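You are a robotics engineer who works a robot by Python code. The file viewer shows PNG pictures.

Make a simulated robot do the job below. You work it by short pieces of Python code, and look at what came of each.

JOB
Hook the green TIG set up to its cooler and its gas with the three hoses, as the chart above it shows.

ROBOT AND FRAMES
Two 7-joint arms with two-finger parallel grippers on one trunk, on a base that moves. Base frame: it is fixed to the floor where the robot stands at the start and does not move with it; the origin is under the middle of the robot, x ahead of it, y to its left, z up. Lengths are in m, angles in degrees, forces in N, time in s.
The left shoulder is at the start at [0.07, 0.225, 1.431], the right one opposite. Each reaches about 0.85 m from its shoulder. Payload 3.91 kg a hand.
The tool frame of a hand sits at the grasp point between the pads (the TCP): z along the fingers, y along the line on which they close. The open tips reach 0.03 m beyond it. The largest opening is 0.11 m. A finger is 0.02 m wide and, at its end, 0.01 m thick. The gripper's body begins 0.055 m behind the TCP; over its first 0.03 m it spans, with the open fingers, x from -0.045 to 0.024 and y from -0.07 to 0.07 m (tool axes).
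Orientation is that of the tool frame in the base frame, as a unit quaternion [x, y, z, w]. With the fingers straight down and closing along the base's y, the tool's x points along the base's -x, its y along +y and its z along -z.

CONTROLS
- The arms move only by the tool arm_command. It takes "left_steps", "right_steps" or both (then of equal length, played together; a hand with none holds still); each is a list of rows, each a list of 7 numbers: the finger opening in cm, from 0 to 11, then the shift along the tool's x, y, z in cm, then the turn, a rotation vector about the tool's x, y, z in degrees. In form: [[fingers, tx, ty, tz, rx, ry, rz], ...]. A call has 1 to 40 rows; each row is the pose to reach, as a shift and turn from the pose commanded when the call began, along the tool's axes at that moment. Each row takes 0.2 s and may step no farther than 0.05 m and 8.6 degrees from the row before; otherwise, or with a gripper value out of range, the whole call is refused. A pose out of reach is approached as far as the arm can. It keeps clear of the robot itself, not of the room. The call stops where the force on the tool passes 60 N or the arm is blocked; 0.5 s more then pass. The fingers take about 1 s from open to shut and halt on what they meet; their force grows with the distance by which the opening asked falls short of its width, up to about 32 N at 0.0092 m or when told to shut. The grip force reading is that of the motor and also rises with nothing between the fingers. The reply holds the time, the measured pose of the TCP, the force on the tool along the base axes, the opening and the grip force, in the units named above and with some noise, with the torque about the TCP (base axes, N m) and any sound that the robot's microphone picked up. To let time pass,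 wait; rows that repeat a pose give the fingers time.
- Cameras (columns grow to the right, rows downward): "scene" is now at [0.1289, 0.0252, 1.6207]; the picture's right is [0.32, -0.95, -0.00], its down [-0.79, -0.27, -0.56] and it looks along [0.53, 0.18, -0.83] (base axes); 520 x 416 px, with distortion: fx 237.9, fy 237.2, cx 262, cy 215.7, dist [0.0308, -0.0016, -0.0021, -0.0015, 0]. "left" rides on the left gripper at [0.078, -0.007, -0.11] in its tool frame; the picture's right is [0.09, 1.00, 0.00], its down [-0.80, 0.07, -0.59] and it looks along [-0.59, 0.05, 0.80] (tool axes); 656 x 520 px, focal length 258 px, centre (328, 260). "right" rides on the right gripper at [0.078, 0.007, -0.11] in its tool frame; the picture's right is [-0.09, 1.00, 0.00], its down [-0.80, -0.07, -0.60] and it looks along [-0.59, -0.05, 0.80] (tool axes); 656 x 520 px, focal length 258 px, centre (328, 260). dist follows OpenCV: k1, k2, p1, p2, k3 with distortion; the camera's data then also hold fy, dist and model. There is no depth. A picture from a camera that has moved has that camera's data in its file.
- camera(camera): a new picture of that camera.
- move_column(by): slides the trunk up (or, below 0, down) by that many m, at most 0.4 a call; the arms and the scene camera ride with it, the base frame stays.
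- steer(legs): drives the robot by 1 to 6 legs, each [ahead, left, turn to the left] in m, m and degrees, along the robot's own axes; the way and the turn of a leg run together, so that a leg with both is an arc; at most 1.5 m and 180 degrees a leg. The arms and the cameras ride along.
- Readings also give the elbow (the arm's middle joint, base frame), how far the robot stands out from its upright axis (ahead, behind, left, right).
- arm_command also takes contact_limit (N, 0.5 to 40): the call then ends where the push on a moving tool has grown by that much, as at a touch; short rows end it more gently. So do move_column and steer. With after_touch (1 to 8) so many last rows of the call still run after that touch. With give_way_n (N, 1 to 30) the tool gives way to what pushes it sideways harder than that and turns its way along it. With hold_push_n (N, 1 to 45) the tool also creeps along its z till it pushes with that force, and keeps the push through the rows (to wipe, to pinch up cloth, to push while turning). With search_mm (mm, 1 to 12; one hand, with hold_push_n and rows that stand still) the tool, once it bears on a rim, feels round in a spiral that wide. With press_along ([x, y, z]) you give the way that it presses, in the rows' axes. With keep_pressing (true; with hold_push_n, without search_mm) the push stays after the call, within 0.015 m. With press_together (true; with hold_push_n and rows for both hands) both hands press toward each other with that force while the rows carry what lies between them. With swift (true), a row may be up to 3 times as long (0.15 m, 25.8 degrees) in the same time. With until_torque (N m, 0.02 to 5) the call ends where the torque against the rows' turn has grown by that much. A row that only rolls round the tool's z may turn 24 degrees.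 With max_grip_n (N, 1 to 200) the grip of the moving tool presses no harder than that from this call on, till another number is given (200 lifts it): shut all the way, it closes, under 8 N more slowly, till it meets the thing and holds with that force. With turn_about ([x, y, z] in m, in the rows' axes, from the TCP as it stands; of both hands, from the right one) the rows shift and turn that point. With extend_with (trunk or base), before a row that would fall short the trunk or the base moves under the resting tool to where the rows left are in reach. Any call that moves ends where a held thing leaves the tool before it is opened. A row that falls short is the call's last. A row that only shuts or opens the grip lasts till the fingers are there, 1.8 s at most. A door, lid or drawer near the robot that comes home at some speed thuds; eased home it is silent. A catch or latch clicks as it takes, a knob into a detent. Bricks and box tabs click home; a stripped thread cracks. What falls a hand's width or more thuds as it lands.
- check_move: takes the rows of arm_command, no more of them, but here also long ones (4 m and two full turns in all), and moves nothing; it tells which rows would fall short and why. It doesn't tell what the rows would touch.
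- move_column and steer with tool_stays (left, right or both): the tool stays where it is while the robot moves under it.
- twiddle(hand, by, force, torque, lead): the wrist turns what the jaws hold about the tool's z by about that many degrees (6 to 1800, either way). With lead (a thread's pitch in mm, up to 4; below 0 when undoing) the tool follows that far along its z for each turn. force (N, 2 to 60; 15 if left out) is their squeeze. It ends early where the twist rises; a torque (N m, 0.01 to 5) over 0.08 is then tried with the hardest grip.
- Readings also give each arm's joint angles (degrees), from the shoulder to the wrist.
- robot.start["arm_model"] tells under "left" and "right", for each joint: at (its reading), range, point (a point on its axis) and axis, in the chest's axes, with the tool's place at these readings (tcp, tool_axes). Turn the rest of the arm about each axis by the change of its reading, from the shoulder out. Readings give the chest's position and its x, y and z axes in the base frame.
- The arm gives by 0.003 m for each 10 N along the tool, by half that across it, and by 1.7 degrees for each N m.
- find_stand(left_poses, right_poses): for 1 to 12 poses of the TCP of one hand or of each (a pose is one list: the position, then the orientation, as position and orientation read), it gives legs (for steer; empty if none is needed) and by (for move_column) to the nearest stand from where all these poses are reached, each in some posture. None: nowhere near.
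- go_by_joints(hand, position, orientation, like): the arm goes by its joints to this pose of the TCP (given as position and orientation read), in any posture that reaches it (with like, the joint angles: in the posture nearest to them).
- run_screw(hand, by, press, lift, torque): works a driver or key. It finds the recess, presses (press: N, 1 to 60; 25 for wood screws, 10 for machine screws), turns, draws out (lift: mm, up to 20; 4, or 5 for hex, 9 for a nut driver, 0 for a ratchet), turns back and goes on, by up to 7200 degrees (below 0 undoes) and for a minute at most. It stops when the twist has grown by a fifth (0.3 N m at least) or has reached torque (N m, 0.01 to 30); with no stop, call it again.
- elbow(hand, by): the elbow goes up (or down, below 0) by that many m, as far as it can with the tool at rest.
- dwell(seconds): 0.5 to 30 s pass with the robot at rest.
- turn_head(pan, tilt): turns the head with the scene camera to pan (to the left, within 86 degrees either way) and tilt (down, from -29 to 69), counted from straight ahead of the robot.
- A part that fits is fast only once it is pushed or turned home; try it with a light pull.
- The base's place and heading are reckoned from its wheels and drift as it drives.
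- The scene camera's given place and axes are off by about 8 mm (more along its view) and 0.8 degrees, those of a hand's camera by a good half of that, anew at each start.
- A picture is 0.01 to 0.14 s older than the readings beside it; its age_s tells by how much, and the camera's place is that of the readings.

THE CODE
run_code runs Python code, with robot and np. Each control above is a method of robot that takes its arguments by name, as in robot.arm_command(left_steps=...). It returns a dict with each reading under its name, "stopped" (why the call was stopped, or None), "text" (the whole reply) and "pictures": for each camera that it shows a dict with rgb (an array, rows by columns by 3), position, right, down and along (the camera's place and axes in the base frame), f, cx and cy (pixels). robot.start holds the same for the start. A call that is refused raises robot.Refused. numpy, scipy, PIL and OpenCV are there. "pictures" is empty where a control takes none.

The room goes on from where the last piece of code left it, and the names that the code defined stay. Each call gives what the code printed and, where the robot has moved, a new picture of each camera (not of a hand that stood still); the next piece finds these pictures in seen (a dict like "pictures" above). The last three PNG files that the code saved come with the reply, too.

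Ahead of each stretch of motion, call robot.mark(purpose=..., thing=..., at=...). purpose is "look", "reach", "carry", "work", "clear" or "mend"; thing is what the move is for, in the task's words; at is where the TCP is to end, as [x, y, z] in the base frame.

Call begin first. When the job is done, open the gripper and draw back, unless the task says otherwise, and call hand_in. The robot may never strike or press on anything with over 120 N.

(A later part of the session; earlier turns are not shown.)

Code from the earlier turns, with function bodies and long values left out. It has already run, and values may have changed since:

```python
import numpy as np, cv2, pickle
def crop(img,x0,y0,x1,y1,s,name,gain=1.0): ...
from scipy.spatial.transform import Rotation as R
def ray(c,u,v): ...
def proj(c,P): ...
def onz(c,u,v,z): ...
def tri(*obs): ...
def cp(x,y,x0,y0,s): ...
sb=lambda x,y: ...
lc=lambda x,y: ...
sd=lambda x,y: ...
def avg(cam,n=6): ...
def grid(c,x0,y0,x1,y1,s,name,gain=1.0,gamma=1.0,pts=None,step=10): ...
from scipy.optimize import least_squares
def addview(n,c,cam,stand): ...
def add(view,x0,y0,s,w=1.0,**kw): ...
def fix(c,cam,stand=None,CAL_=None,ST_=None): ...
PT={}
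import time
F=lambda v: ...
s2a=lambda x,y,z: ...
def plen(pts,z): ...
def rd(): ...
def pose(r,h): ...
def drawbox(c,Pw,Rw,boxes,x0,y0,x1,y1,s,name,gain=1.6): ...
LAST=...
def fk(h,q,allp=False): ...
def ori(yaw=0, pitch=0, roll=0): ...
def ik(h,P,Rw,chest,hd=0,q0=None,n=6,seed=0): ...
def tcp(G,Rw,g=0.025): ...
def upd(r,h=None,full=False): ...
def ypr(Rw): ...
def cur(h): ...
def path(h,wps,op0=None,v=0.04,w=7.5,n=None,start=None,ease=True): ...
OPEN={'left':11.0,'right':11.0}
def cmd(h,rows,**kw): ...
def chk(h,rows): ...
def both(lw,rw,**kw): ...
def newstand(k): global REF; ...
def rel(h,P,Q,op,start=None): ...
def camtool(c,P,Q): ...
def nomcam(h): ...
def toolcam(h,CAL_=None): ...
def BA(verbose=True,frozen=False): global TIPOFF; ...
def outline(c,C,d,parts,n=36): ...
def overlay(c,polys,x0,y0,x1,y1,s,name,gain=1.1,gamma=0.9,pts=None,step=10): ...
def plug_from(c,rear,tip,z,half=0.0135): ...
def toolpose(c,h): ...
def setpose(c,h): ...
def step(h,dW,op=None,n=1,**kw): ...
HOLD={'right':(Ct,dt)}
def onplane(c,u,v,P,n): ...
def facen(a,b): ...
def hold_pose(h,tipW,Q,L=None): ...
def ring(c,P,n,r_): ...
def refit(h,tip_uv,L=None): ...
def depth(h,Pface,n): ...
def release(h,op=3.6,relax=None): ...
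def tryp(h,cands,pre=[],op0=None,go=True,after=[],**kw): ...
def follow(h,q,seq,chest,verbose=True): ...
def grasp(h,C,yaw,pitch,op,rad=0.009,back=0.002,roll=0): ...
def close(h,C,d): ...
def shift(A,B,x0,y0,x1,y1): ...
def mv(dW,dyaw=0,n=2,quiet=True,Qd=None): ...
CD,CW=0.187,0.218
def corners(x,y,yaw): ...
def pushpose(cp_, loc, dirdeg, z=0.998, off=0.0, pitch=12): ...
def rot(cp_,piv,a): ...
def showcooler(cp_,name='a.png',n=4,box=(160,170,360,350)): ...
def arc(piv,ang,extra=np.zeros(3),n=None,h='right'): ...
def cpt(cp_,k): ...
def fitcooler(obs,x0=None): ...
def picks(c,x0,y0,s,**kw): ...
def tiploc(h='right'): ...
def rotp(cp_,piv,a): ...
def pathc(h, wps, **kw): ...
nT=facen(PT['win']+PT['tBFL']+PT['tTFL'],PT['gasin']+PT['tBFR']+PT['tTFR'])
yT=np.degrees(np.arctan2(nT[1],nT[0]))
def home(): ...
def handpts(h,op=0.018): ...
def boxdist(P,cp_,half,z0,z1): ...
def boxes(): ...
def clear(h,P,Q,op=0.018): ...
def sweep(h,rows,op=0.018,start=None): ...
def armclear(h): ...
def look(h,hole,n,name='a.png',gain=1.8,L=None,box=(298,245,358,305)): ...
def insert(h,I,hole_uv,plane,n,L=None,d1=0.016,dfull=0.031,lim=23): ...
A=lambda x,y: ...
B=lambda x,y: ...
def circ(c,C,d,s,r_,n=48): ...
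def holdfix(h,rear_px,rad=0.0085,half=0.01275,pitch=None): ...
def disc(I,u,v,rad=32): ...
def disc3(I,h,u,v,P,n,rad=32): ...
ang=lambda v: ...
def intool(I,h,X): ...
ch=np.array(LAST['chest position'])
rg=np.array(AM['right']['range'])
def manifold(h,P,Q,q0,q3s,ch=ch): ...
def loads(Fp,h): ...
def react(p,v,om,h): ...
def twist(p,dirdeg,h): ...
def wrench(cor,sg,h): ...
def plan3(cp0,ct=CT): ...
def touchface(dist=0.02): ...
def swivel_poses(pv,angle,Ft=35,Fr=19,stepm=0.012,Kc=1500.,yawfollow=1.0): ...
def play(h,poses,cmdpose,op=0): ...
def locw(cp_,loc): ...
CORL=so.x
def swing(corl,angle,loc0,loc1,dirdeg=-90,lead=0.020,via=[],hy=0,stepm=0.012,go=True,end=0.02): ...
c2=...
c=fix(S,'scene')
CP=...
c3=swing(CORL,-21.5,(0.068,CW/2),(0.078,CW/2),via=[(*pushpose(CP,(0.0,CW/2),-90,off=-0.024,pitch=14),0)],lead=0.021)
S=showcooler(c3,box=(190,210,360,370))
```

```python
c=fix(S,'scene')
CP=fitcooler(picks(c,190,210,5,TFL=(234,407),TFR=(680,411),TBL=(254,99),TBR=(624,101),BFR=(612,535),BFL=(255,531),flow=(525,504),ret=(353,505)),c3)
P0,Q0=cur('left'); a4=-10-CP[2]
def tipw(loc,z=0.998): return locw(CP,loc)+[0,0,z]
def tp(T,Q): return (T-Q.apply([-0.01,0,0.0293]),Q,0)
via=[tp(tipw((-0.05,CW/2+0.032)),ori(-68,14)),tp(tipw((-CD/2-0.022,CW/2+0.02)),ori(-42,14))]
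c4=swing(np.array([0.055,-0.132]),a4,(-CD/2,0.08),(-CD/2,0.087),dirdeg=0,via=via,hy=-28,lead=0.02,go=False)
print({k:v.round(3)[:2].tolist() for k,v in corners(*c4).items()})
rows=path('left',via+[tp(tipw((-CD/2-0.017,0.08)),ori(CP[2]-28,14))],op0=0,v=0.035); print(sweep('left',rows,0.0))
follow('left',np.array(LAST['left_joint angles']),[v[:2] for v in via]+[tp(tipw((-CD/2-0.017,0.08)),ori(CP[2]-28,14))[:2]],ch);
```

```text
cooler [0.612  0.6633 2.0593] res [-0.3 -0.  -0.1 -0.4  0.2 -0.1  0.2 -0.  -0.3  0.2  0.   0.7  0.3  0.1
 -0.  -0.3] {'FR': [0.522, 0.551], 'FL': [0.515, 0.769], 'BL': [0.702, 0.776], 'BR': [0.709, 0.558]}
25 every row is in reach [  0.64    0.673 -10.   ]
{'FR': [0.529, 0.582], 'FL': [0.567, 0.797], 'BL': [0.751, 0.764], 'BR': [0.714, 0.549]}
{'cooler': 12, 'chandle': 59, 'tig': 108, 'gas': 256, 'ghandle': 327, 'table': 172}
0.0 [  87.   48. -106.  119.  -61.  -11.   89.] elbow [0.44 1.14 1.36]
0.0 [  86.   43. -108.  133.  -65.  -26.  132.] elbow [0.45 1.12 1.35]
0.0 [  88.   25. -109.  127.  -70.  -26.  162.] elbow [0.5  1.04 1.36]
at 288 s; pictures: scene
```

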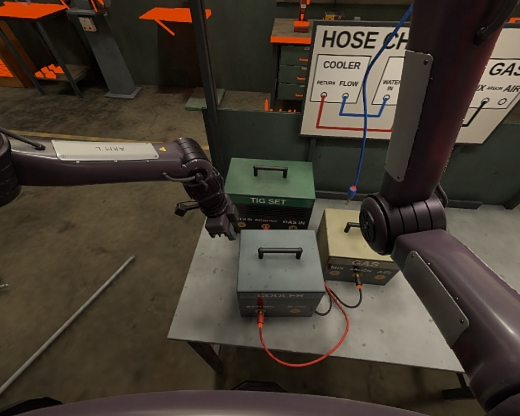

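```python
via=[tp(tipw((-0.05,CW/2+0.032)),ori(-70,14)),tp(tipw((-CD/2-0.024,CW/2+0.02)),ori(-48,14))]
c4=swing(np.array([0.055,-0.132]),-11.5,(-CD/2,0.076),(-CD/2,0.082),dirdeg=0,via=via,hy=-35,lead=0.02)
S=showcooler(c4,box=(190,210,360,370))
```

```text
24 every row is in reach [ 0.639  0.673 -9.441]
left t 292.7 P [0.5215, 0.7695, 1.0261] ypr [-43.3   9.9  -3.7] F [-13.4, 3.0, 5.8] T [-0.01, 0.29, -0.03] open 0.0 grip 0.1 q [91.5, 35.0, -111.2, 121.4, -61.7, -13.1, 129.8] elb [0.4843, 1.0842, 1.3761]
base [0.1567, 0.7037, -0.3] chest z 1.3775 stopped stopped in row 21 (left hand): the force on the tool passed its limit at 84 N (the readings are from after the stop); the commanded pose is now the measured one left joints allow a turn about the tool's z of: [310.0, -40.0] stops so far: 3, the hardest at 84 N stopped in row 21 (left hand): the force on the tool passed its limit at 84 N (the readings are from after the stop); the commanded pose is now the measured one
at 293 s; hardest force stop 84 N; pictures: scene, left, a.png
```

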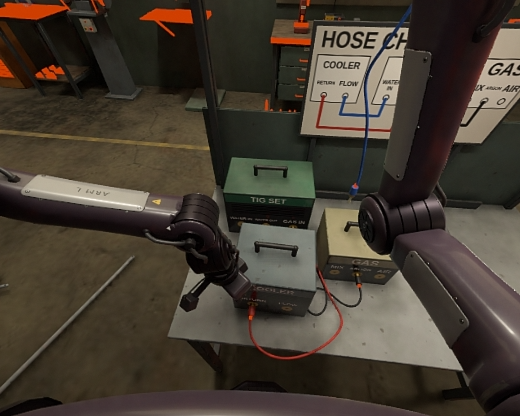

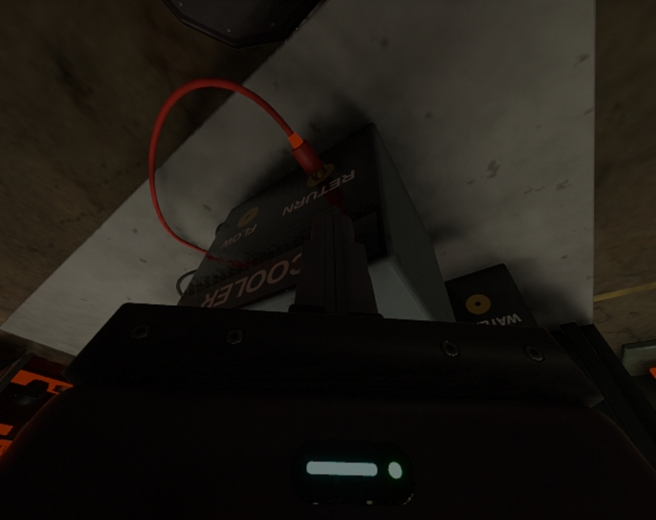

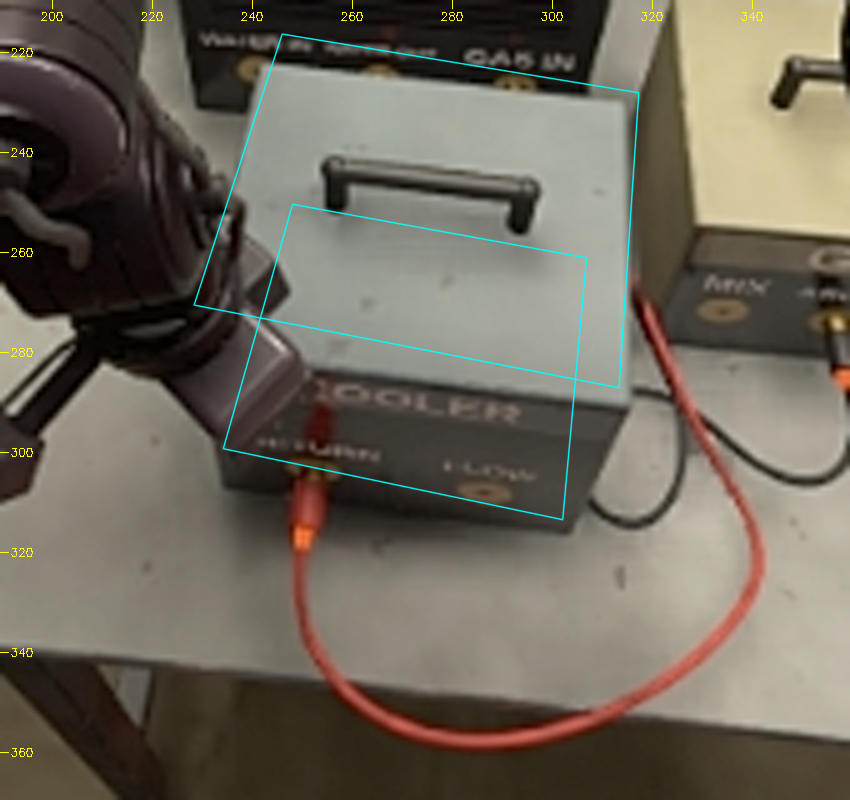

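```python
robot.mark(purpose='clear',thing='cooler',at=[0.50,0.775,1.03])
step('left',np.array([-0.022,0.004,0.003]),op=0,n=3)
S=showcooler(rotp(CP,locw(CP,[0.055,-0.132]),-6),box=(200,205,350,345))
L11=avg('left',6); grid(L11,120,60,560,340,3,'b.png',3.0,0.8,step=20)
```

```text
left t 294.3 P [0.5027, 0.7729, 1.0236] ypr [-42.9  11.   -2.8] F [0.8, 0.3, -0.2] T [-0.03, -0.01, 0.0] open 0.0 grip 0.1 q [91.0, 36.2, -111.6, 125.6, -62.0, -17.2, 132.5] elb [0.4776, 1.0908, 1.3745]
base [0.1518, 0.7023, -0.3] chest z 1.377 stopped None left joints allow a turn about the tool's z of: [320.0, -40.0] stops so far: 3, the hardest at 84 N
at 295 s; pictures: scene, left, a.png, b.png
```

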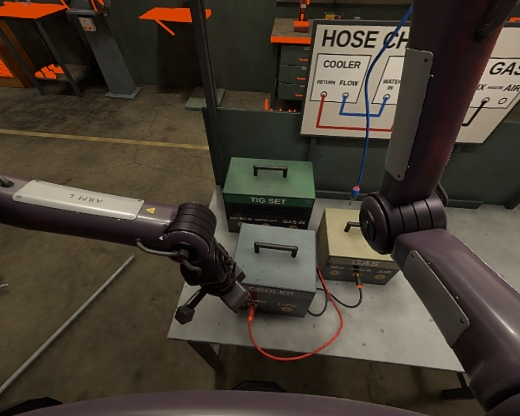

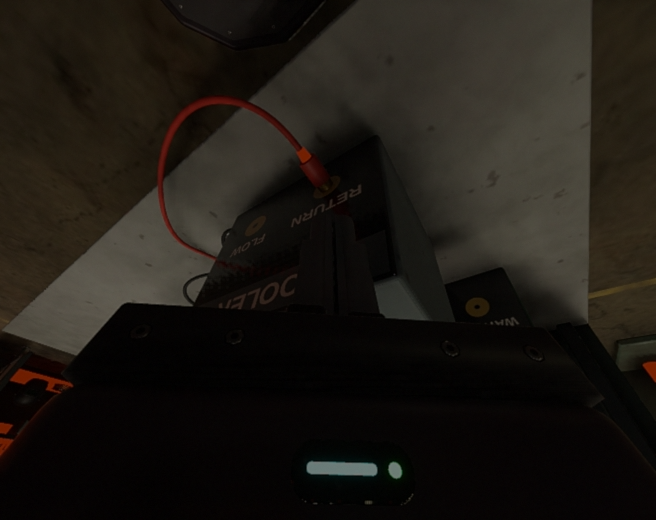

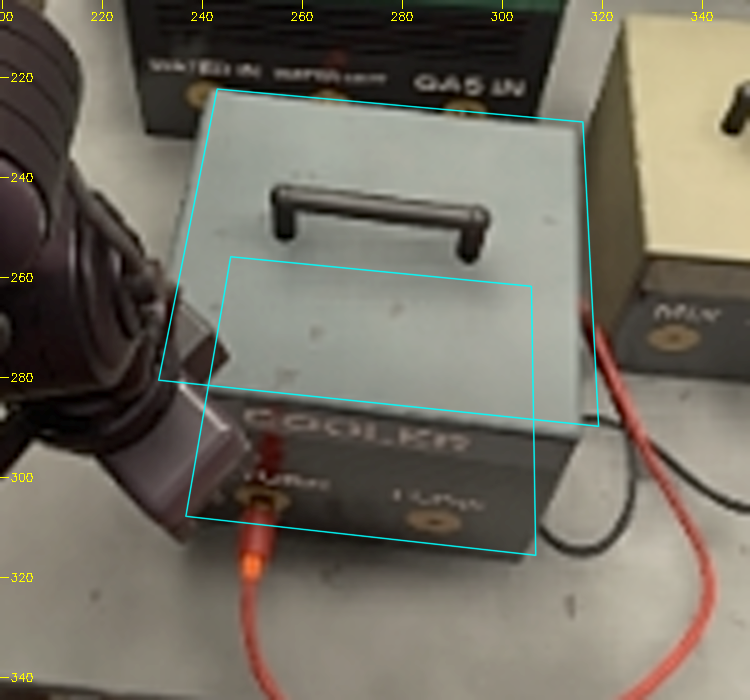

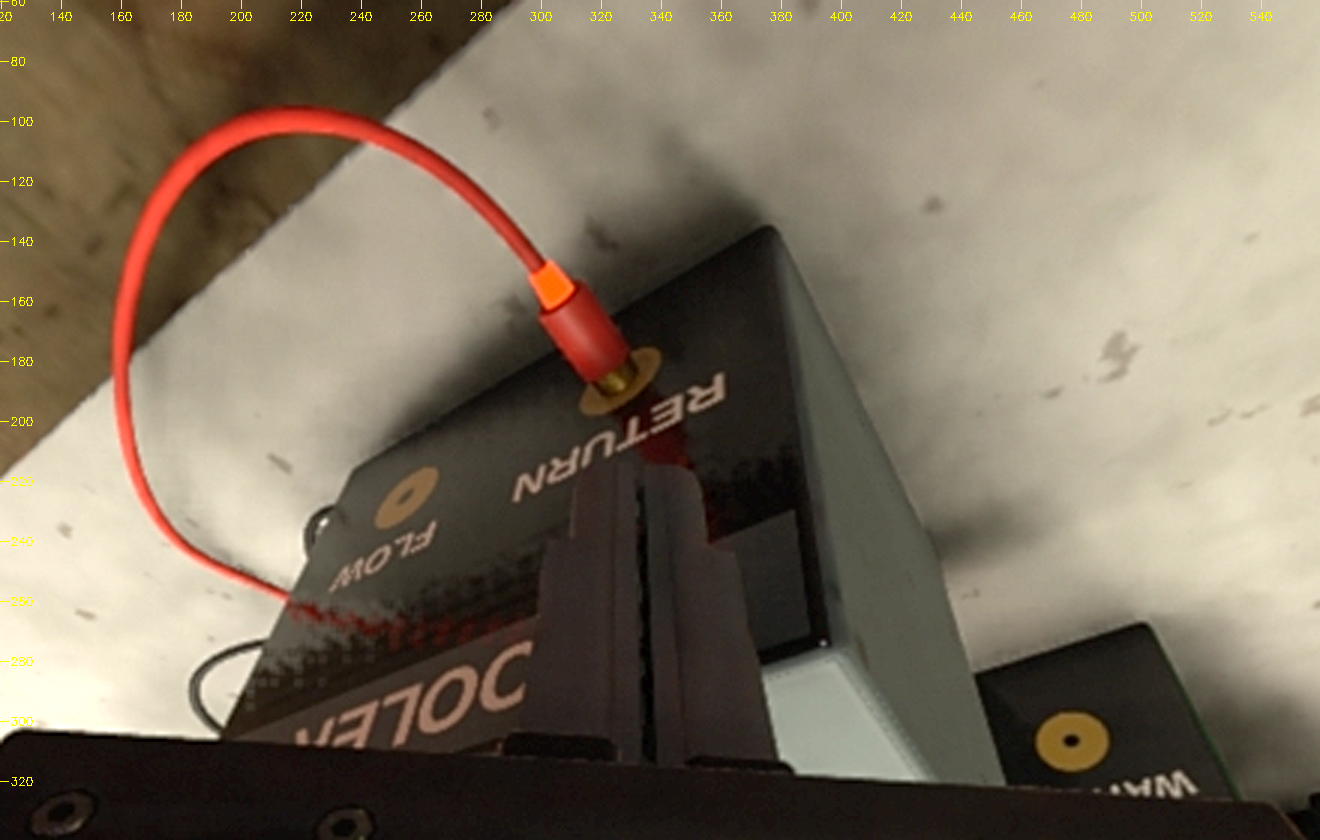

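```python
c=fix(S,'scene')
CP=fitcooler(picks(c,200,205,5,TFR=(580,434),TBL=(213,93),TBR=(575,126),BFR=(521,561),flow=(433,521),ret=(263,501)),CP)
hm=home(); print('from home %.4f'%np.hypot(CP[0]-hm[0],CP[1]-hm[1]),CP[2]-hm[2])
print('mix px',proj(c,PT['mix']),cp(674,337,200,205,5))
cl=fix(L11,'left'); print('win',proj(cl,PT['win']),cp(1071,741,120,60,3),'flow',proj(cl,cpt(CP,'flow')),cp(406,497,120,60,3),'BFL',proj(cl,cpt(CP,'BFL')),cp(770,226,120,60,3))
S22=avg('scene',10); c=fix(S22,'scene')
ks=[k for k in PT if k[0] in 'gt']; print(ks)
grid(S22,215,145,415,295,6,'a.png',1.2,0.8,step=20,pts=proj(c,np.array([PT[k] for k in ks])))
```

```text
cooler [ 0.6219  0.6755 -4.9989] res [ 0.3  0.5 -1.  -0.5 -0.1  0.6  0.2  0.4  0.4 -0.4  0.2 -0.8] {'FR': [0.519, 0.575], 'FL': [0.538, 0.792], 'BL': [0.725, 0.776], 'BR': [0.706, 0.559]}
from home 0.0387 0.5246944808759553
mix px [333.6626 271.3153] (334.4, 272.0)
win [478.0877 306.1779] (476.6666666666667, 306.66666666666663) flow [255.4957 225.4409] (255.0, 225.33333333333334) BFL [377.1106 132.5849] (376.3333333333333, 135.0)
['gBFL', 'gBFR', 'gTBL', 'gTBR', 'gTFL', 'gTFR', 'ghL', 'ghR', 'tTBR', 'tTFR', 'thR', 'gBBR', 'tBFL', 'tTFL', 'gasin', 'tBFR']
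at 295 s; pictures: a.png
```

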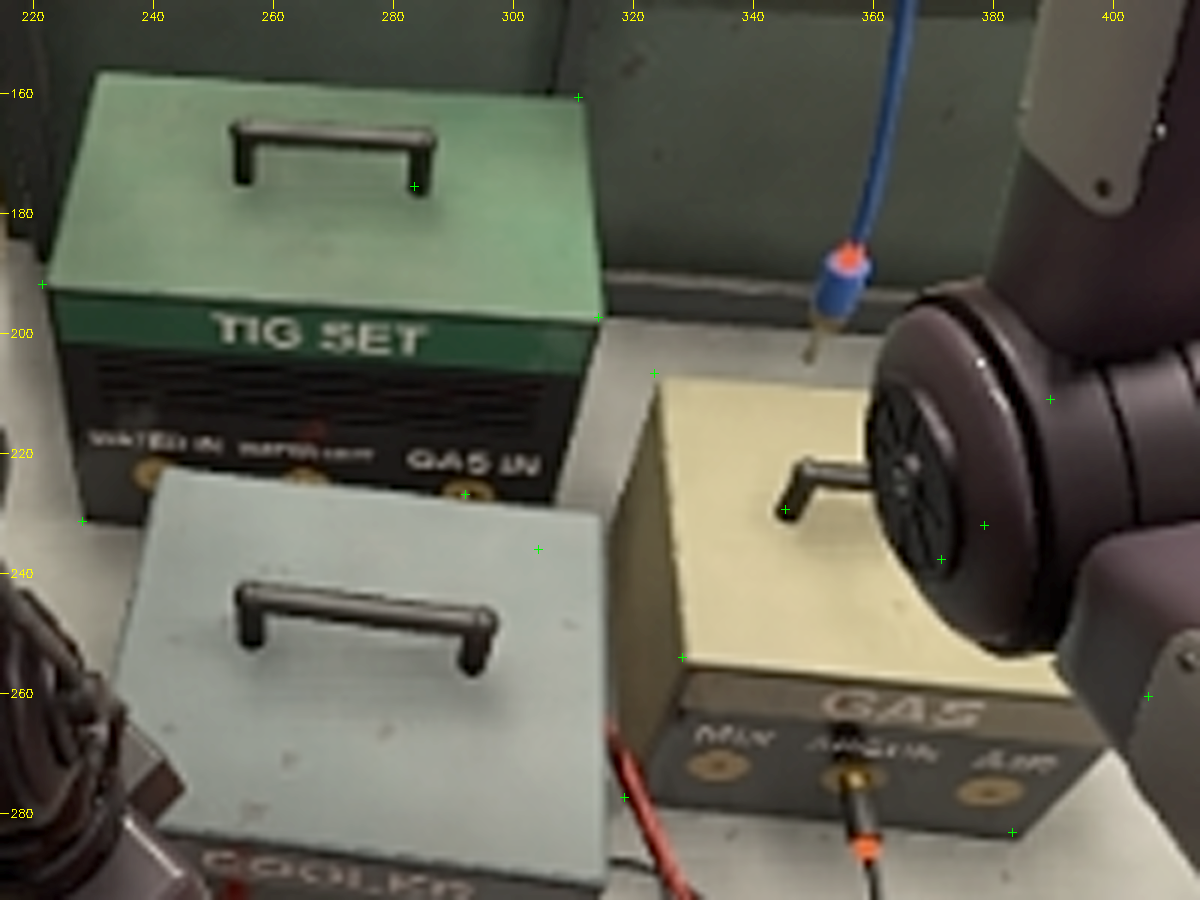

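```python
def orange(im,box):
    x0,y0,x1,y1=box; s=im[y0:y1,x0:x1].astype(float); wv=np.clip(s[...,0]-np.maximum(s[...,1],s[...,2])-25,0,None); yy,xx=np.mgrid[y0:y1,x0:x1]
    return np.array([(wv*xx).sum(),(wv*yy).sum()])/max(wv.sum(),1e-6)
out=[]
for i in range(14):
    r=robot.camera(camera='scene'); out.append((r.get('clock'),orange(r['pictures']['scene']['rgb'],(335,170,372,200)))); time.sleep(0.08)
for o in out: print(o)
grid(r['pictures']['scene'],325,150,385,215,14,'a.png',1.2,0.8,step=5)
```

```text
(None, array([356.1257, 187.3795]))
(None, array([356.132 , 187.3869]))
(None, array([356.1332, 187.3858]))
(None, array([356.1284, 187.3784]))
(None, array([356.127 , 187.3822]))
(None, array([356.1289, 187.382 ]))
(None, array([356.125 , 187.3912]))
(None, array([356.1297, 187.3858]))
(None, array([356.1289, 187.3878]))
(None, array([356.1346, 187.3878]))
(None, array([356.1407, 187.3844]))
(None, array([356.1267, 187.3836]))
(None, array([356.1193, 187.3848]))
(None, array([356.1236, 187.3947]))
at 295 s; pictures: a.png
```

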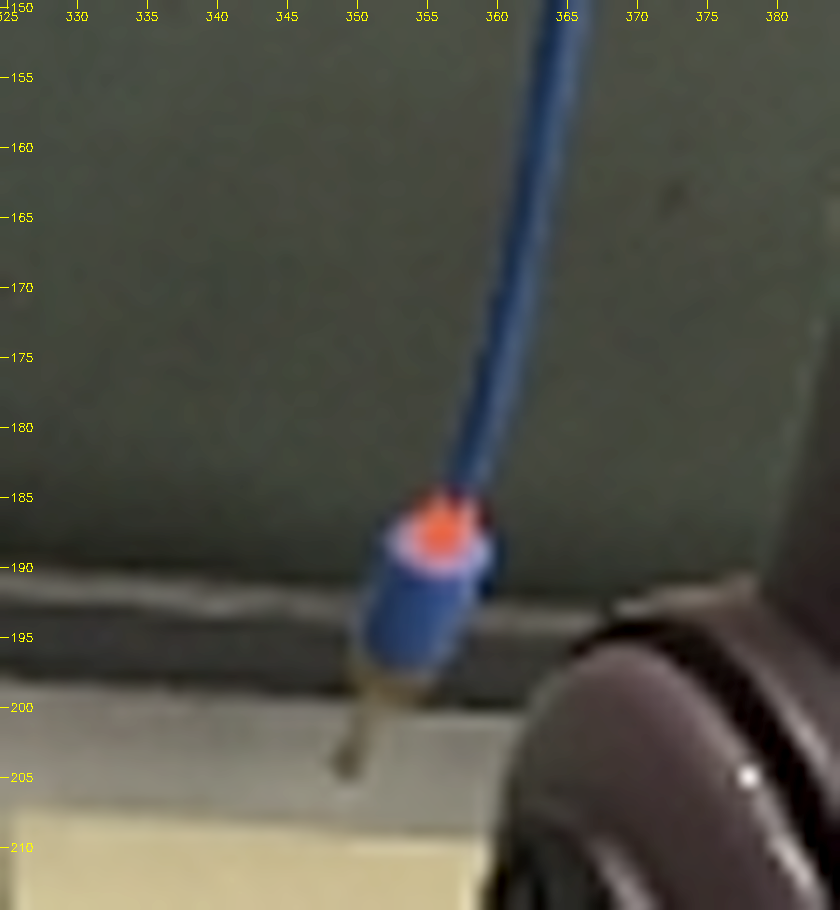

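```python
c=fix(S22,'scene'); ch=np.array(LAST['chest position'])
for z in (1.11,1.13,1.15): print(onz(c,356.1-.7,187.4-.6,z))
Pr,Qr=pose(r if 'right_position' in r else LAST,'right'); print(Pr,ypr(Qr))
G=onz(c,356.1-.7,187.4-.6,1.13)-[0,0,0.019]
for al in (110,125):
    Qc=ori(al,-66); Pc=tcp(G,Qc,0.018); Ppc=tcp(G,Qc,0.10)
    e,qc,el,wr=ik('left',Ppc,Qc,ch,q0=[65,10,-83,74,-19,-1,-116],n=1); print(al,Ppc,e,qc,el,clear('left',Pc,Qc,0.07),clear('left',Ppc,Qc,0.07))
HOLD['left']=(np.array([0,0,0.02]),np.array([-np.cos(np.radians(24)),0,np.sin(np.radians(24))]))
for ro in (-30,-45,-60):
    Qw=ori(yT,24,ro); Pw=hold_pose('left',PT['win']+nT*0.03,Qw); Pw0=hold_pose('left',PT['win']-nT*0.03,Qw); print(ro,Pw,clear('left',Pw,Qw),clear('left',Pw0,Qw))
    follow('left',np.array(qc,float),[(Pc,Qc),(np.array([0.62,0.7,1.15]),ori(30,-20,-60)),(np.array([0.55,0.86,1.0]),ori(5,22,ro)),(Pw0,Qw),(Pw,Qw)],ch)
```

```text
[0.7996 0.4484 1.11  ]
[0.7778 0.4592 1.13  ]
[0.756  0.4701 1.15  ]
[0.7593 0.4663 1.6753] [-12.3191 102.238    0.0963]
110 [0.7465 0.5451 1.1517] 0.0 [  70.   19.  -83.   78.  -23.    3. -111.] [0.499  1.0053 1.2832] {'cooler': 87, 'chandle': 96, 'tig': 61, 'gas': 116, 'ghandle': 72, 'table': 277} {'cooler': 112, 'chandle': 86, 'tig': 93, 'gas': 149, 'ghandle': 117, 'table': 310}
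125 [0.7254 0.5341 1.1517] 0.0 [  67.   19.  -84.   89.  -17.  -21. -105.] [0.493  1.0065 1.2679] {'cooler': 89, 'chandle': 80, 'tig': 74, 'gas': 116, 'ghandle': 72, 'table': 277} {'cooler': 112, 'chandle': 87, 'tig': 100, 'gas': 149, 'ghandle': 113, 'table': 310}
-30 [0.8003 0.8048 0.8948] {'cooler': 21, 'chandle': 110, 'tig': 8, 'gas': 260, 'ghandle': 312, 'table': 38} {'cooler': -4, 'chandle': 80, 'tig': 68, 'gas': 260, 'ghandle': 316, 'table': 38}
0.0 [  68.    3.  -88.   66.  -13.  -13. -106.] elbow [0.5  0.93 1.27]
0.0 [ 115.   37. -145.  112.   15.   17. -172.] elbow [0.45 1.1  1.47]
89.6 [ 113.   30. -147.  130.  -25.  -33. -172.] elbow [0.47 1.07 1.47]
118.6 [  93.    9. -147.   78.  -12.   -7. -172.] elbow [0.52 0.96 1.38]
117.3 [  81.    7. -147.   49.    1.   15. -172.] elbow [0.52 0.96 1.31]
-45 [0.8005 0.8086 0.8919] {'cooler': 36, 'chandle': 131, 'tig': 8, 'gas': 263, 'ghandle': 330, 'table': 35} {'cooler': 11, 'chandle': 103, 'tig': 68, 'gas': 262, 'ghandle': 328, 'table': 35}
0.0 [  68.    3.  -88.   66.  -13.  -13. -106.] elbow [0.5  0.93 1.27]
0.0 [ 115.   37. -145.  112.   15.   17. -172.] elbow [0.45 1.1  1.47]
133.8 [ 113.   34. -147.  130.  -16.  -31. -172.] elbow [0.47 1.09 1.46]
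61.7 [  49.    7. -147.    2.   46.   39. -171.] elbow [0.44 0.96 1.17]
23.9 [  53.    5. -147.    2.   38.   39. -172.] elbow [0.45 0.95 1.18]
-60 [0.8006 0.8115 0.8881] {'cooler': 52, 'chandle': 150, 'tig': 8, 'gas': 265, 'ghandle': 331, 'table': 34} {'cooler': 16, 'chandle': 121, 'tig': 68, 'gas': 264, 'ghandle': 328, 'table': 34}
0.0 [  68.    3.  -88.   66.  -13.  -13. -106.] elbow [0.5  0.93 1.27]
0.0 [ 115.   37. -145.  112.   15.   17. -172.] elbow [0.45 1.1  1.47]
175.8 [ 112.   39. -147.  127.   -6.  -24. -172.] elbow [0.45 1.11 1.45]
22.0 [  56.   17. -147.   26.   53.   28. -172.] elbow [0.46 1.   1.2 ]
5.5 [  50.    9. -136.    7.   46.   40. -172.] elbow [0.45 0.96 1.18]
at 295 s; pictures: none, as the robot has not moved
```

```python
Qw=ori(yT,24,-45); Pw=hold_pose('left',PT['win']+nT*0.03,Qw); Pw0=hold_pose('left',PT['win']-nT*0.03,Qw)
print('final'); manifold('left',Pw,Qw,np.array([40,10,-30,50,0,-40,70.]),[-120,-90,-60,-30,0,30])
G=np.array([0.765,0.465,1.12])
for al in (110,130,150):
    Qc=ori(al,-66); Pc=tcp(G,Qc,0.018); print('catch',al); manifold('left',Pc,Qc,np.array([55,0,-40,70,20,-10,170.]),[-100,-80,-60,-40,-20])
```

```text
final
   [  67   24 -120   49    2   25  146] el [0.48  1.036 1.256] ok
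   [ 57  26 -90  47 -21  22 120] el [0.459 1.042 1.222] ok
   [ 48  22 -60  41 -40  13  95] el [0.443 1.024 1.189] ok
   [ 42  15 -30  34 -52  -4  72] el [0.434 0.994 1.167] ok
   [ 38   6   0  32 -55 -26  50] el [0.424 0.963 1.151] ok
   [ 35  -5  30  37 -48 -49  26] el [0.412 0.914 1.138] ok
catch 110
   [  78    5 -100   65  -10    7  261] el [0.519 0.936 1.311] 
   [ 67   5 -80  63 -24   3 243] el [0.504 0.935 1.261] 
   [ 57   1 -60  61 -36  -5 225] el [0.482 0.916 1.217] 
   [ 47  -6 -40  59 -44 -16 208] el [0.455 0.883 1.185] 
   [ 40 -16 -20  57 -49 -30 189] el [0.424 0.838 1.167] 
catch 130
   [  77    5 -100   74   -8  -21  269] el [0.518 0.933 1.304] 
   [ 62   5 -80  74 -14 -25 248] el [0.493 0.935 1.237] 
   [ 47   0 -60  73 -18 -29 226] el [0.453 0.913 1.178] 
   [ 33 -10 -40  73 -19 -35 200] el [0.399 0.863 1.137] 
   [ 21 -27 -20  74 -15 -42 167] el [0.337 0.784 1.135] 
catch 150
   [  76   -3 -100   74  -11  -46  280] el [0.515 0.896 1.3  ] 
   [ 57  -2 -80  74   2 -48 244] el [0.477 0.899 1.212] 
   [ 37 -10 -60  73  14 -45 206] el [0.411 0.86  1.148] 
   [ 21 -25 -40  73  21 -37 170] el [0.336 0.788 1.132] 
   [  9 -45 -20  73  20 -29 137] el [0.279 0.711 1.173]
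at 295 s; pictures: none, as the robot has not moved
```

```python
def best(h,P,Q,q0,q3s):
    b=None
    for q3 in q3s:
        def f(x):
            q=np.r_[x[:2],q3,x[2:]]; p_,M=fk(h,q); return np.r_[(p_-(np.array(P)-ch))*1000,R.from_matrix(M@Q.as_matrix().T).as_rotvec()*300]
        so=least_squares(f,np.r_[q0[:2],q0[3:]],max_nfev=25); q=np.r_[so.x[:2],q3,so.x[2:]]
        if np.linalg.norm(so.fun)>1: continue
        q[6]=(q[6]+60)%360-60
        m=min((q-rg[:,0]).min(),(rg[:,1]-q).min(),q[1]+8+10)
        if b is None or m>b[0]: b=(m,q)
    return b
for G in ([0.76,0.47,1.12],[0.66,0.62,1.13],[0.56,0.62,1.12],[0.62,0.78,1.12],[0.60,0.88,0.97]):
  for relp in (25,40):
    for al in (50,70,90,110):
        Qc=ori(al,relp-90); b=best('left',tcp(G,Qc,0.018),Qc,np.array([45,5,-30,70,-50,-20,150.]),[-60,-40,-20,0,20])
        if b: print(G,relp,al,round(b[0]),np.round(b[1]).astype(int))
```

```text
[0.76, 0.47, 1.12] 25 90 -2 [ 70 -20   0   3 -63 -25 162]
[0.76, 0.47, 1.12] 25 110 -11 [ 33 -29   0  60 -47 -47 168]
[0.76, 0.47, 1.12] 40 90 -5 [ 69 -23   0  13 -60 -45 168]
[0.76, 0.47, 1.12] 40 110 -15 [ 37 -33   0  59 -35 -66 160]
[0.66, 0.62, 1.13] 25 70 -16 [ 52   1 -20  50 -99  -7 188]
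[0.66, 0.62, 1.13] 25 90 -31 [  35  -21   20   72 -113  -50  203]
[0.66, 0.62, 1.13] 25 110 -26 [ 18 -32  20  95 -99 -61 198]
[0.66, 0.62, 1.13] 40 70 -25 [  55   -2  -20   55 -104  -22  197]
[0.66, 0.62, 1.13] 40 90 -33 [  22  -51   20   95  -11 -109   98]
[0.66, 0.62, 1.13] 40 110 -29 [  5 -47   0 107   0 -95 107]
[0.56, 0.62, 1.12] 25 50 -16 [ 61  14 -60  67 -90  30 188]
[0.56, 0.62, 1.12] 25 70 -31 [ 32   6 -20  86 -99  -6 203]
[0.56, 0.62, 1.12] 25 90 -39 [  14  -11    0  102 -105  -32  211]
[0.56, 0.62, 1.12] 25 110 -33 [ -4 -19   0 117 -90 -48 205]
[0.56, 0.62, 1.12] 40 50 -23 [  54    5  -40   70 -105   -1  195]
[0.56, 0.62, 1.12] 40 70 -42 [  37    1  -20   88 -109  -21  214]
[0.56, 0.62, 1.12] 40 90 -57 [ 26   4 -20 105 -98 -30 229]
[0.56, 0.62, 1.12] 40 110 -54 [  -8  -72   20  119  -83 -102  153]
[0.62, 0.78, 1.12] 25 50 -32 [  70   16  -60   34 -116   28  152]
[0.62, 0.78, 1.12] 25 70 -17 [ 49  35 -40  75 -94  27 189]
[0.62, 0.78, 1.12] 25 90 -33 [  24   21    0   92 -100   -2  205]
[0.62, 0.78, 1.12] 25 110 -41 [  12    0   20  108 -105  -25  213]
[0.62, 0.78, 1.12] 40 50 -22 [  69   25  -60   60 -106   23  172]
[0.62, 0.78, 1.12] 40 70 -26 [ 52  35 -40  82 -96  14 198]
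[0.62, 0.78, 1.12] 40 90 -44 [  30   15    0   94 -112  -18  216]
[0.62, 0.78, 1.12] 40 110 -58 [ 19  19   0 112 -97 -24 230]
[0.6, 0.88, 0.97] 25 70 -14 [ 51  33 -60  39 -98  35 150]
[0.6, 0.88, 0.97] 25 90 -3 [ 20  40 -20  70 -85  19 175]
[0.6, 0.88, 0.97] 25 110 -9 [  0  16  20  85 -91 -10 181]
[0.6, 0.88, 0.97] 40 50 -21 [  58   25  -60   35 -105   12  142]
[0.6, 0.88, 0.97] 40 70 -1 [ 49  45 -60  68 -83  25 173]
[0.6, 0.88, 0.97] 40 90 -14 [ 16  28   0  78 -98 -13 182]
[0.6, 0.88, 0.97] 40 110 -20 [  3  13  20  93 -97 -28 192]
at 295 s; pictures: none, as the robot has not moved
```

```python
Ct,dt=HOLD['right']; nC=R.from_euler('z',CP[2],degrees=True).apply([1,0,0]); flow=cpt(CP,'flow')
Qi=ori(CP[2],23); Pin=hold_pose('right',flow+nC*0.03,Qi); Ppre=hold_pose('right',flow-nC*0.02,Qi); print(flow,Pin,Ppre)
wa=[([0.78,0.68,1.675],ori(10,102),0),([0.78,0.88,1.66],ori(32,102),0),([0.78,0.90,1.46],ori(38,102),0)]
wb=[([0.70,0.89,1.30],ori(35,80),0),([0.57,0.84,1.14],ori(25,45),0),([0.48,0.71,1.03],ori(8,24),0),(Ppre+[0,0.01,0.03],Qi,0),(Ppre,Qi,0),(Pin,Qi,0)]
qs=follow('right',np.array(LAST['right_joint angles']),[(a_,b_) for a_,b_,_ in wa+wb],ch)
for k in range(3,10):
    print(k,robot.check_move(right_steps=[rel('right',*x) for x in (wa+wb)[:k]])['text'][:260])
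print(robot.find_stand(right_poses=[list(Ppre)+list(Qi.as_quat()),list(Pin)+list(Qi.as_quat())])['text'])
```

```text
[0.5239 0.6334 0.88  ] [0.4956 0.6359 0.9025] [0.4458 0.6402 0.9025]
0.0 [ 75.  -1. -27.  93.   9. -65.  17.] elbow [0.52 0.49 1.32]
0.0 [ 91.  -5. -46.  72. -14. -44.  62.] elbow [0.52 0.52 1.4 ]
0.0 [ 73.   5. -66.  85.   9. -34.  58.] elbow [0.51 0.47 1.3 ]
0.0 [ 62.  12. -73. 103.   0. -55.  63.] elbow [0.49 0.44 1.25]
0.0 [ 32.   7. -67. 115.  -1. -88.  49.] elbow [0.39 0.46 1.13]
0.0 [ 12.  24. -65. 127.   5. -97.  56.] elbow [0.29 0.37 1.11]
0.0 [ 17.  39. -82. 123.  12. -85.  76.] elbow [0.3  0.31 1.14]
0.0 [ 16.  39. -85. 118.  21. -80.  70.] elbow [0.29 0.3  1.14]
0.0 [  5.  34. -66. 114.  18. -78.  57.] elbow [0.26 0.33 1.12]
3 every row is in reach
4 right hand would fall short: row 4 (row 4: the arm would meet the other arm; short by 0.016 m and 2.0 degrees; the last pose is in reach with the trunk moved by -0.05 m; with extend_with the robot looks for a place from which the rows are in reach)
5 right hand would fall short: row 4, 5 (row 4: the arm would meet the other arm; short by 0.016 m and 2.0 degrees; the last pose is in reach with the trunk moved by -0.25 m; with extend_with the robot looks for a place from which the rows are in reach)
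6 right hand would fall short: row 4, 5, 6 (row 4: the arm would meet the other arm; short by 0.016 m and 2.0 degrees; another posture of the arm reaches the last pose; with extend_with the robot looks for a place from which the rows are in reach)
7 right hand would fall short: row 4, 5, 6, 7 (row 4: the arm would meet the other arm; short by 0.016 m and 2.0 degrees; another posture of the arm reaches the last pose; with extend_with the robot looks for a place from which the rows are in reach)
8 right hand would fall short: row 4, 5, 6, 7, 8 (row 4: the arm would meet the other arm; short by 0.016 m and 2.0 degrees; another posture of the arm reaches the last pose; with extend_with the robot looks for a place from which the rows are in reach)
9 right hand would fall short: row 4, 5, 6, 7, 8, 9 (row 4: the arm would meet the other arm; short by 0.016 m and 2.0 degrees; another posture of the arm reaches the last pose; with extend_with the robot looks for a place from which the rows are in reach)
legs: []
by: 0.0
at 295 s; pictures: scene
```

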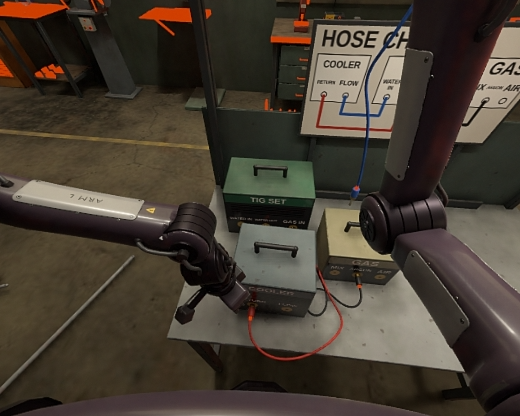

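```python
Qrd=ori(-25,24); Prd=np.array([0.58,1.09,0.99]); P0,Q0=cur('left')
wl=[(P0+[-0.005,0.07,0.015],ori(-42,14),1.5),(Prd,Qrd,3.6)]
Qw=ori(yT,23,-52); HOLD['left']=(np.array([0.001,0,0.024]),np.array([-np.cos(np.radians(22)),0,np.sin(np.radians(22))]))
Pw=hold_pose('left',PT['win']+nT*0.036,Qw); Pw0=hold_pose('left',PT['win']-nT*0.02,Qw); print(clear('left',Pw,Qw),clear('left',Pw0,Qw))
for yg in (0,25):
    Qg=ori(yg,22); later=[([0.71,0.89,0.90],Qg,3.6),([0.71,0.89,0.851],Qg,3.6),([0.72,0.85,0.90],ori(yg/2,23,-30),0),(Pw0,Qw,0),(Pw,Qw,0)]
    print(robot.check_move(left_steps=[rel('left',*x) for x in wl+later])['text'][:300])
    follow('left',np.array(LAST['left_joint angles']),[(a_,b_) for a_,b_,_ in wl+later],ch)
print(robot.check_move(left_steps=[rel('left',*x) for x in wl+[wl[-1]]*7],right_steps=[rel('right',*x) for x in (wa+wb)])['text'][:400])
```

```text
{'cooler': 50, 'chandle': 143, 'tig': 2, 'gas': 266, 'ghandle': 333, 'table': 37} {'cooler': 22, 'chandle': 118, 'tig': 58, 'gas': 265, 'ghandle': 329, 'table': 37}
every row is in reach
0.0 [  86.   55. -106.  133.  -65.  -22.  121.] elbow [0.41 1.16 1.36]
0.0 [ 51.  89. -80. 110. -39.  -7.  80.] elbow [0.25 1.23 1.36]
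0.0 [ 48.  38. -72.  80. -49. -39. 109.] elbow [0.41 1.1  1.22]
0.0 [ 39.  34. -65.  72. -40. -41.  95.] elbow [0.39 1.08 1.18]
0.0 [ 31.  37. -48.  76. -43. -15.  96.] elbow [0.36 1.1  1.17]
0.0 [ 37.  28. -51.  53. -42.  14.  93.] elbow [0.4  1.06 1.17]
0.0 [ 52.  17. -69.  27. -38.  30.  98.] elbow [0.46 1.   1.21]
every row is in reach
0.0 [  86.   55. -106.  133.  -65.  -22.  121.] elbow [0.41 1.16 1.36]
0.0 [ 51.  89. -80. 110. -39.  -7.  80.] elbow [0.25 1.23 1.36]
0.0 [ 28.  25. -40.  78. -49. -66. 107.] elbow [0.37 1.05 1.14]
0.0 [ 26.  24. -43.  71. -32. -62.  95.] elbow [0.36 1.04 1.13]
0.0 [ 17.  28. -28.  80. -41. -32.  91.] elbow [0.32 1.06 1.12]
0.0 [ 34.  25. -41.  51. -48.   9.  86.] elbow [0.39 1.04 1.16]
0.0 [ 52.  16. -65.  24. -41.  29.  94.] elbow [0.46 0.99 1.2 ]
every row is in reach
at 295 s; pictures: scene
```

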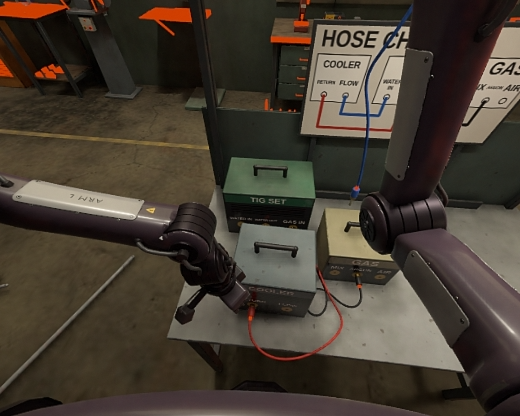

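```python
wa=[([0.765,0.68,1.678],ori(10,102),0),([0.767,0.87,1.665],ori(30,102),0),([0.77,0.895,1.58],ori(35,102),0),([0.77,0.895,1.47],ori(37,102),0)]
rr=path('right',wa,op0=0,v=0.03); rl=path('left',wl,op0=0,v=0.035); print(len(rr),len(rl),sweep('left',rl,0.036))
rl=rl+[rl[-1]]*(len(rr)-len(rl))
t=robot.check_move(left_steps=rl,right_steps=rr)['text']; print(t)
if 'every' in t:
    robot.mark(purpose='carry',thing='blue hose round the cooler to FLOW',at=[float(x) for x in Pin])
    r=robot.arm_command(left_steps=rl,right_steps=rr); OPEN['left']=3.6; upd(r)
S23=avg('scene',4); L12=avg('left',6); grid(L12,128,0,528,320,3,'a.png',3.0,0.8,step=20)
```

```text
22 11 {'cooler': 11, 'chandle': 98, 'tig': 270, 'gas': 289, 'ghandle': 367, 'table': 139}
every row is in reach
left t 299.4 P [0.5801, 1.0921, 0.9917] ypr [-24.9  24.2  -0.2] F [-1.0, 0.3, 0.0] T [-0.03, 0.01, -0.01] open 0.0353 grip 0.0 q [93.3, 90.3, -122.2, 111.3, -38.6, -6.7, 80.2] elb [0.2403, 1.227, 1.365]
right t 299.4 P [0.7714, 0.897, 1.4699] ypr [ 36.9 102.1  -0.3] F [0.1, -0.6, -0.4] T [0.0, -0.01, 0.0] open 0.0167 grip 32.0 q [59.6, -3.1, -50.5, 88.8, 6.4, -35.2, 36.3] elb [0.4868, 0.5082, 1.2343]
base [0.1518, 0.7023, -0.3] chest z 1.3757 stopped None left joints allow a turn about the tool's z of: [250.0, -90.0] right joints allow a turn about the tool's z of: [40.0, -270.0] stops so far: 3, the hardest at 84 N
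at 300 s; pictures: scene, right, left, a.png
```

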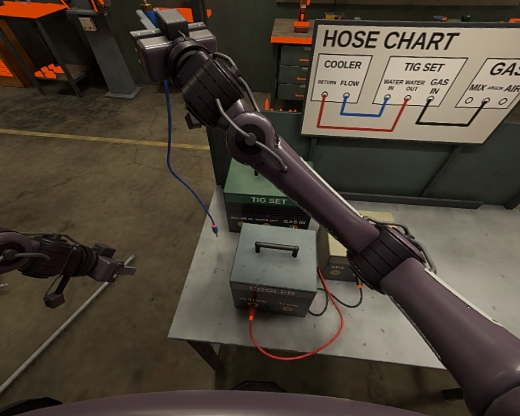

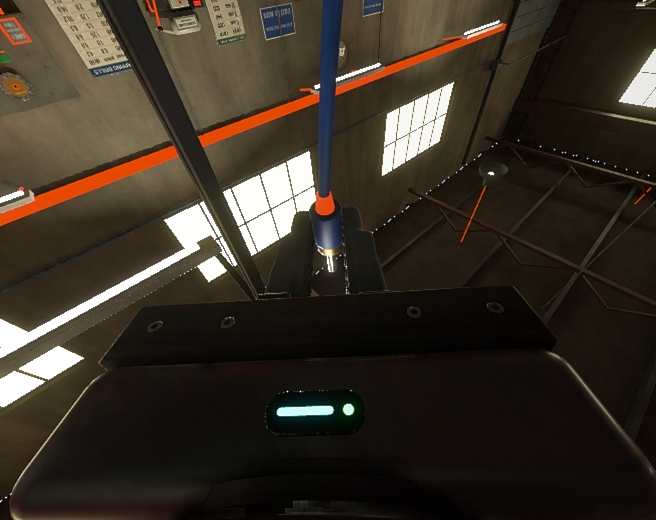

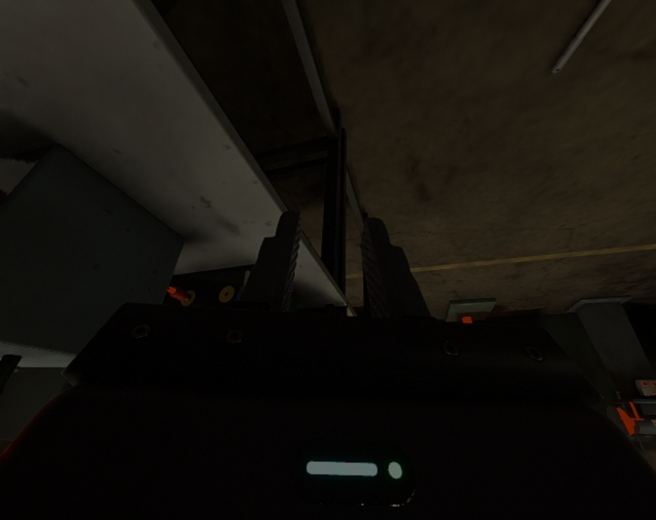

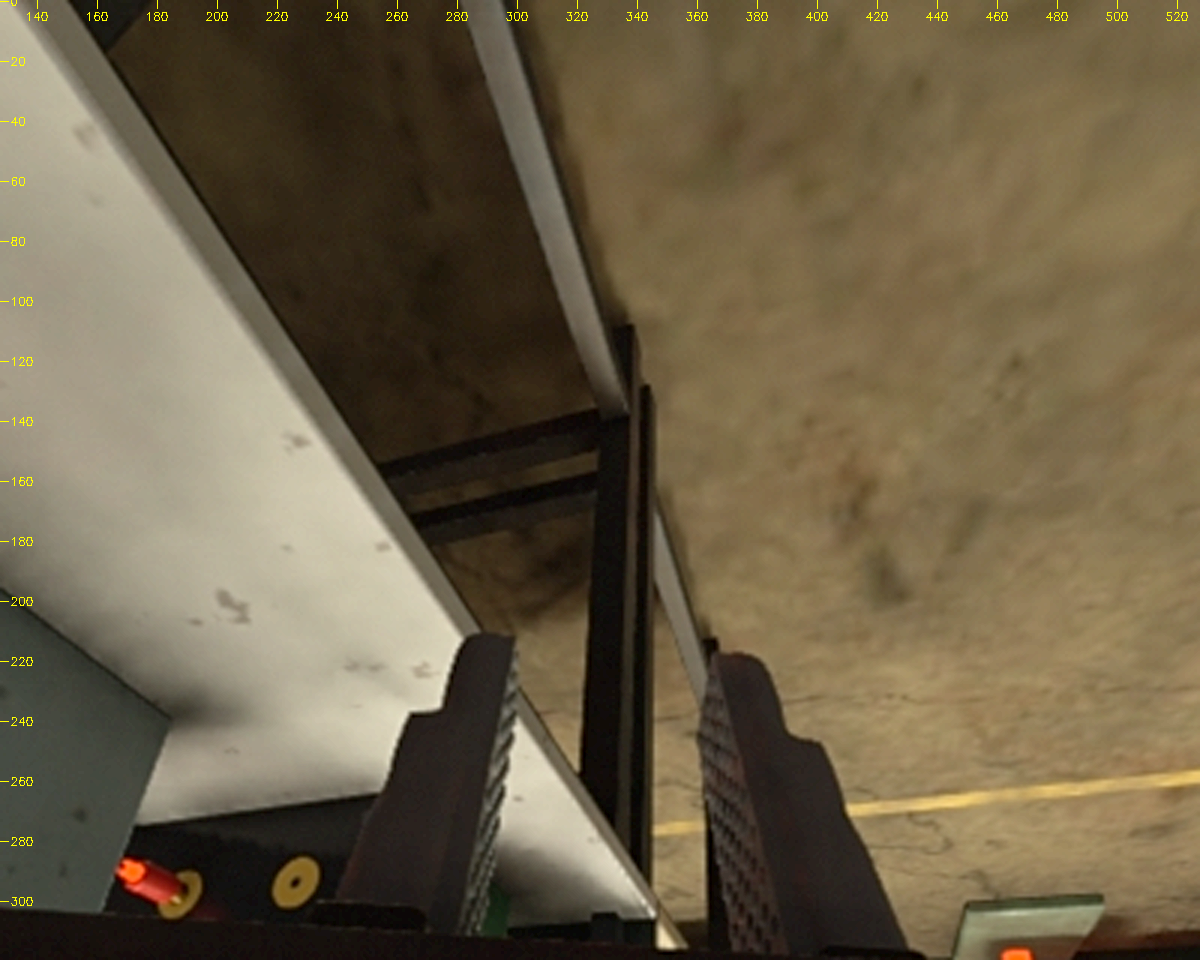

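```python
c=fix(S23,'scene'); b_=orange(S23['rgb'],(205,218,225,238)); print(b_)
for z in (0.92,0.94,0.96): print(onz(c,b_[0]-.7,b_[1]-.6,z))
grid(S23,160,150,260,260,9,'a.png',1.2,0.8,step=10)
cl=fix(L12,'left'); print(onz(cl,*cp(27,0,128,0,3),.82),onz(cl,*cp(463,634,128,0,3),.82),onz(cl,*cp(655,915,128,0,3),.82))
```

```text
[211.562  224.0219]
[0.7927 0.8961 0.92  ]
[0.7773 0.8904 0.94  ]
[0.762  0.8847 0.96  ]
[0.4891 0.9771 0.82  ] [0.7128 0.9642 0.82  ] [1.0916 0.9414 0.82  ]
at 300 s; pictures: a.png
```

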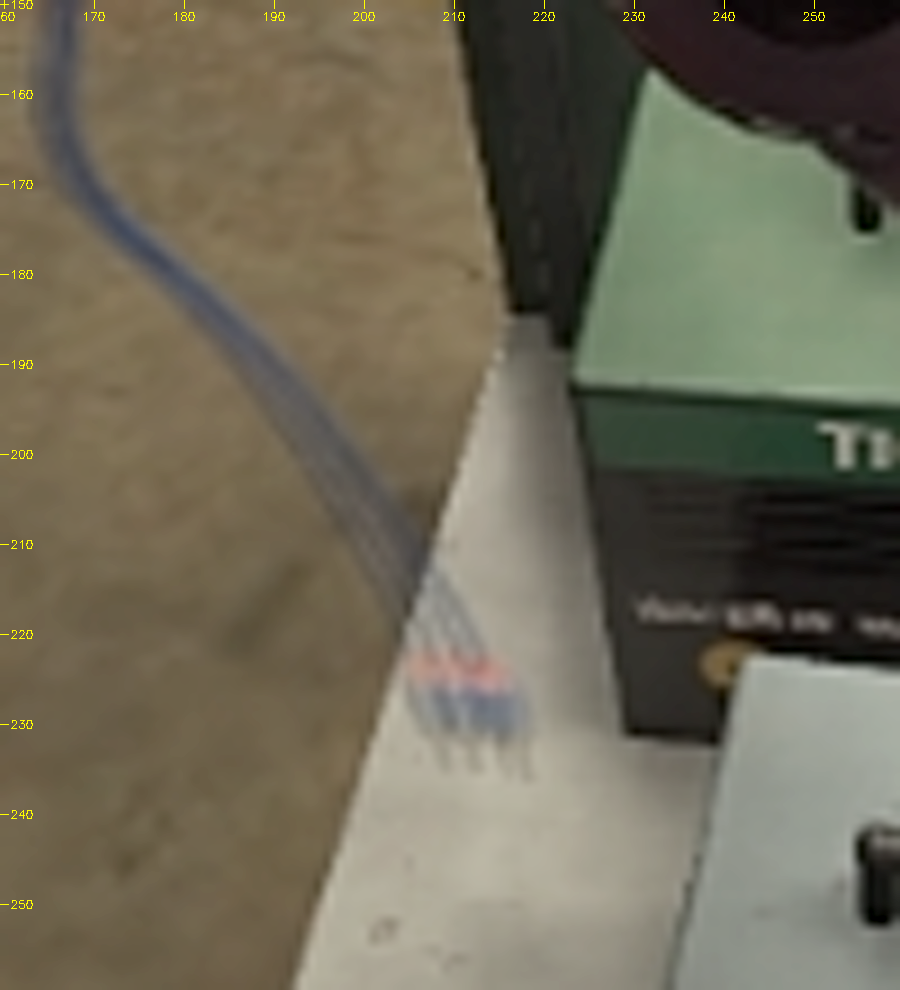

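```python
wb=[([0.755,0.893,1.42],ori(37,99),0),([0.69,0.892,1.365],ori(36,88),0),([0.615,0.885,1.26],ori(32,66),0),([0.56,0.85,1.14],ori(24,45),0)]
print(sweep('right',path('right',wb,op0=0,v=0.025)))
tryp('right',[wb],op0=0,v=0.025)
S24=avg('scene',3); L13=avg('left',4); grid(L13,0,0,400,320,3,'a.png',3.0,0.8,step=20)
```

```text
{'cooler': 104, 'chandle': 120, 'tig': 251, 'gas': 331, 'ghandle': 390, 'table': 292}
0 18 every row is in reach
right t 306.4 P [0.5571, 0.8527, 1.1387] ypr [24.1 44.9  0.2] F [0.2, 0.9, 0.7] T [0.03, -0.02, 0.02] open 0.0167 grip 32.4 q [37.5, 6.4, -77.6, 114.4, 21.4, -90.5, 38.4] elb [0.4122, 0.4666, 1.1417]
base [0.1518, 0.7023, -0.3] chest z 1.378 stopped None right joints allow a turn about the tool's z of: [170.0, -230.0] stops so far: 3, the hardest at 84 N
at 307 s; pictures: scene, right, a.png
```

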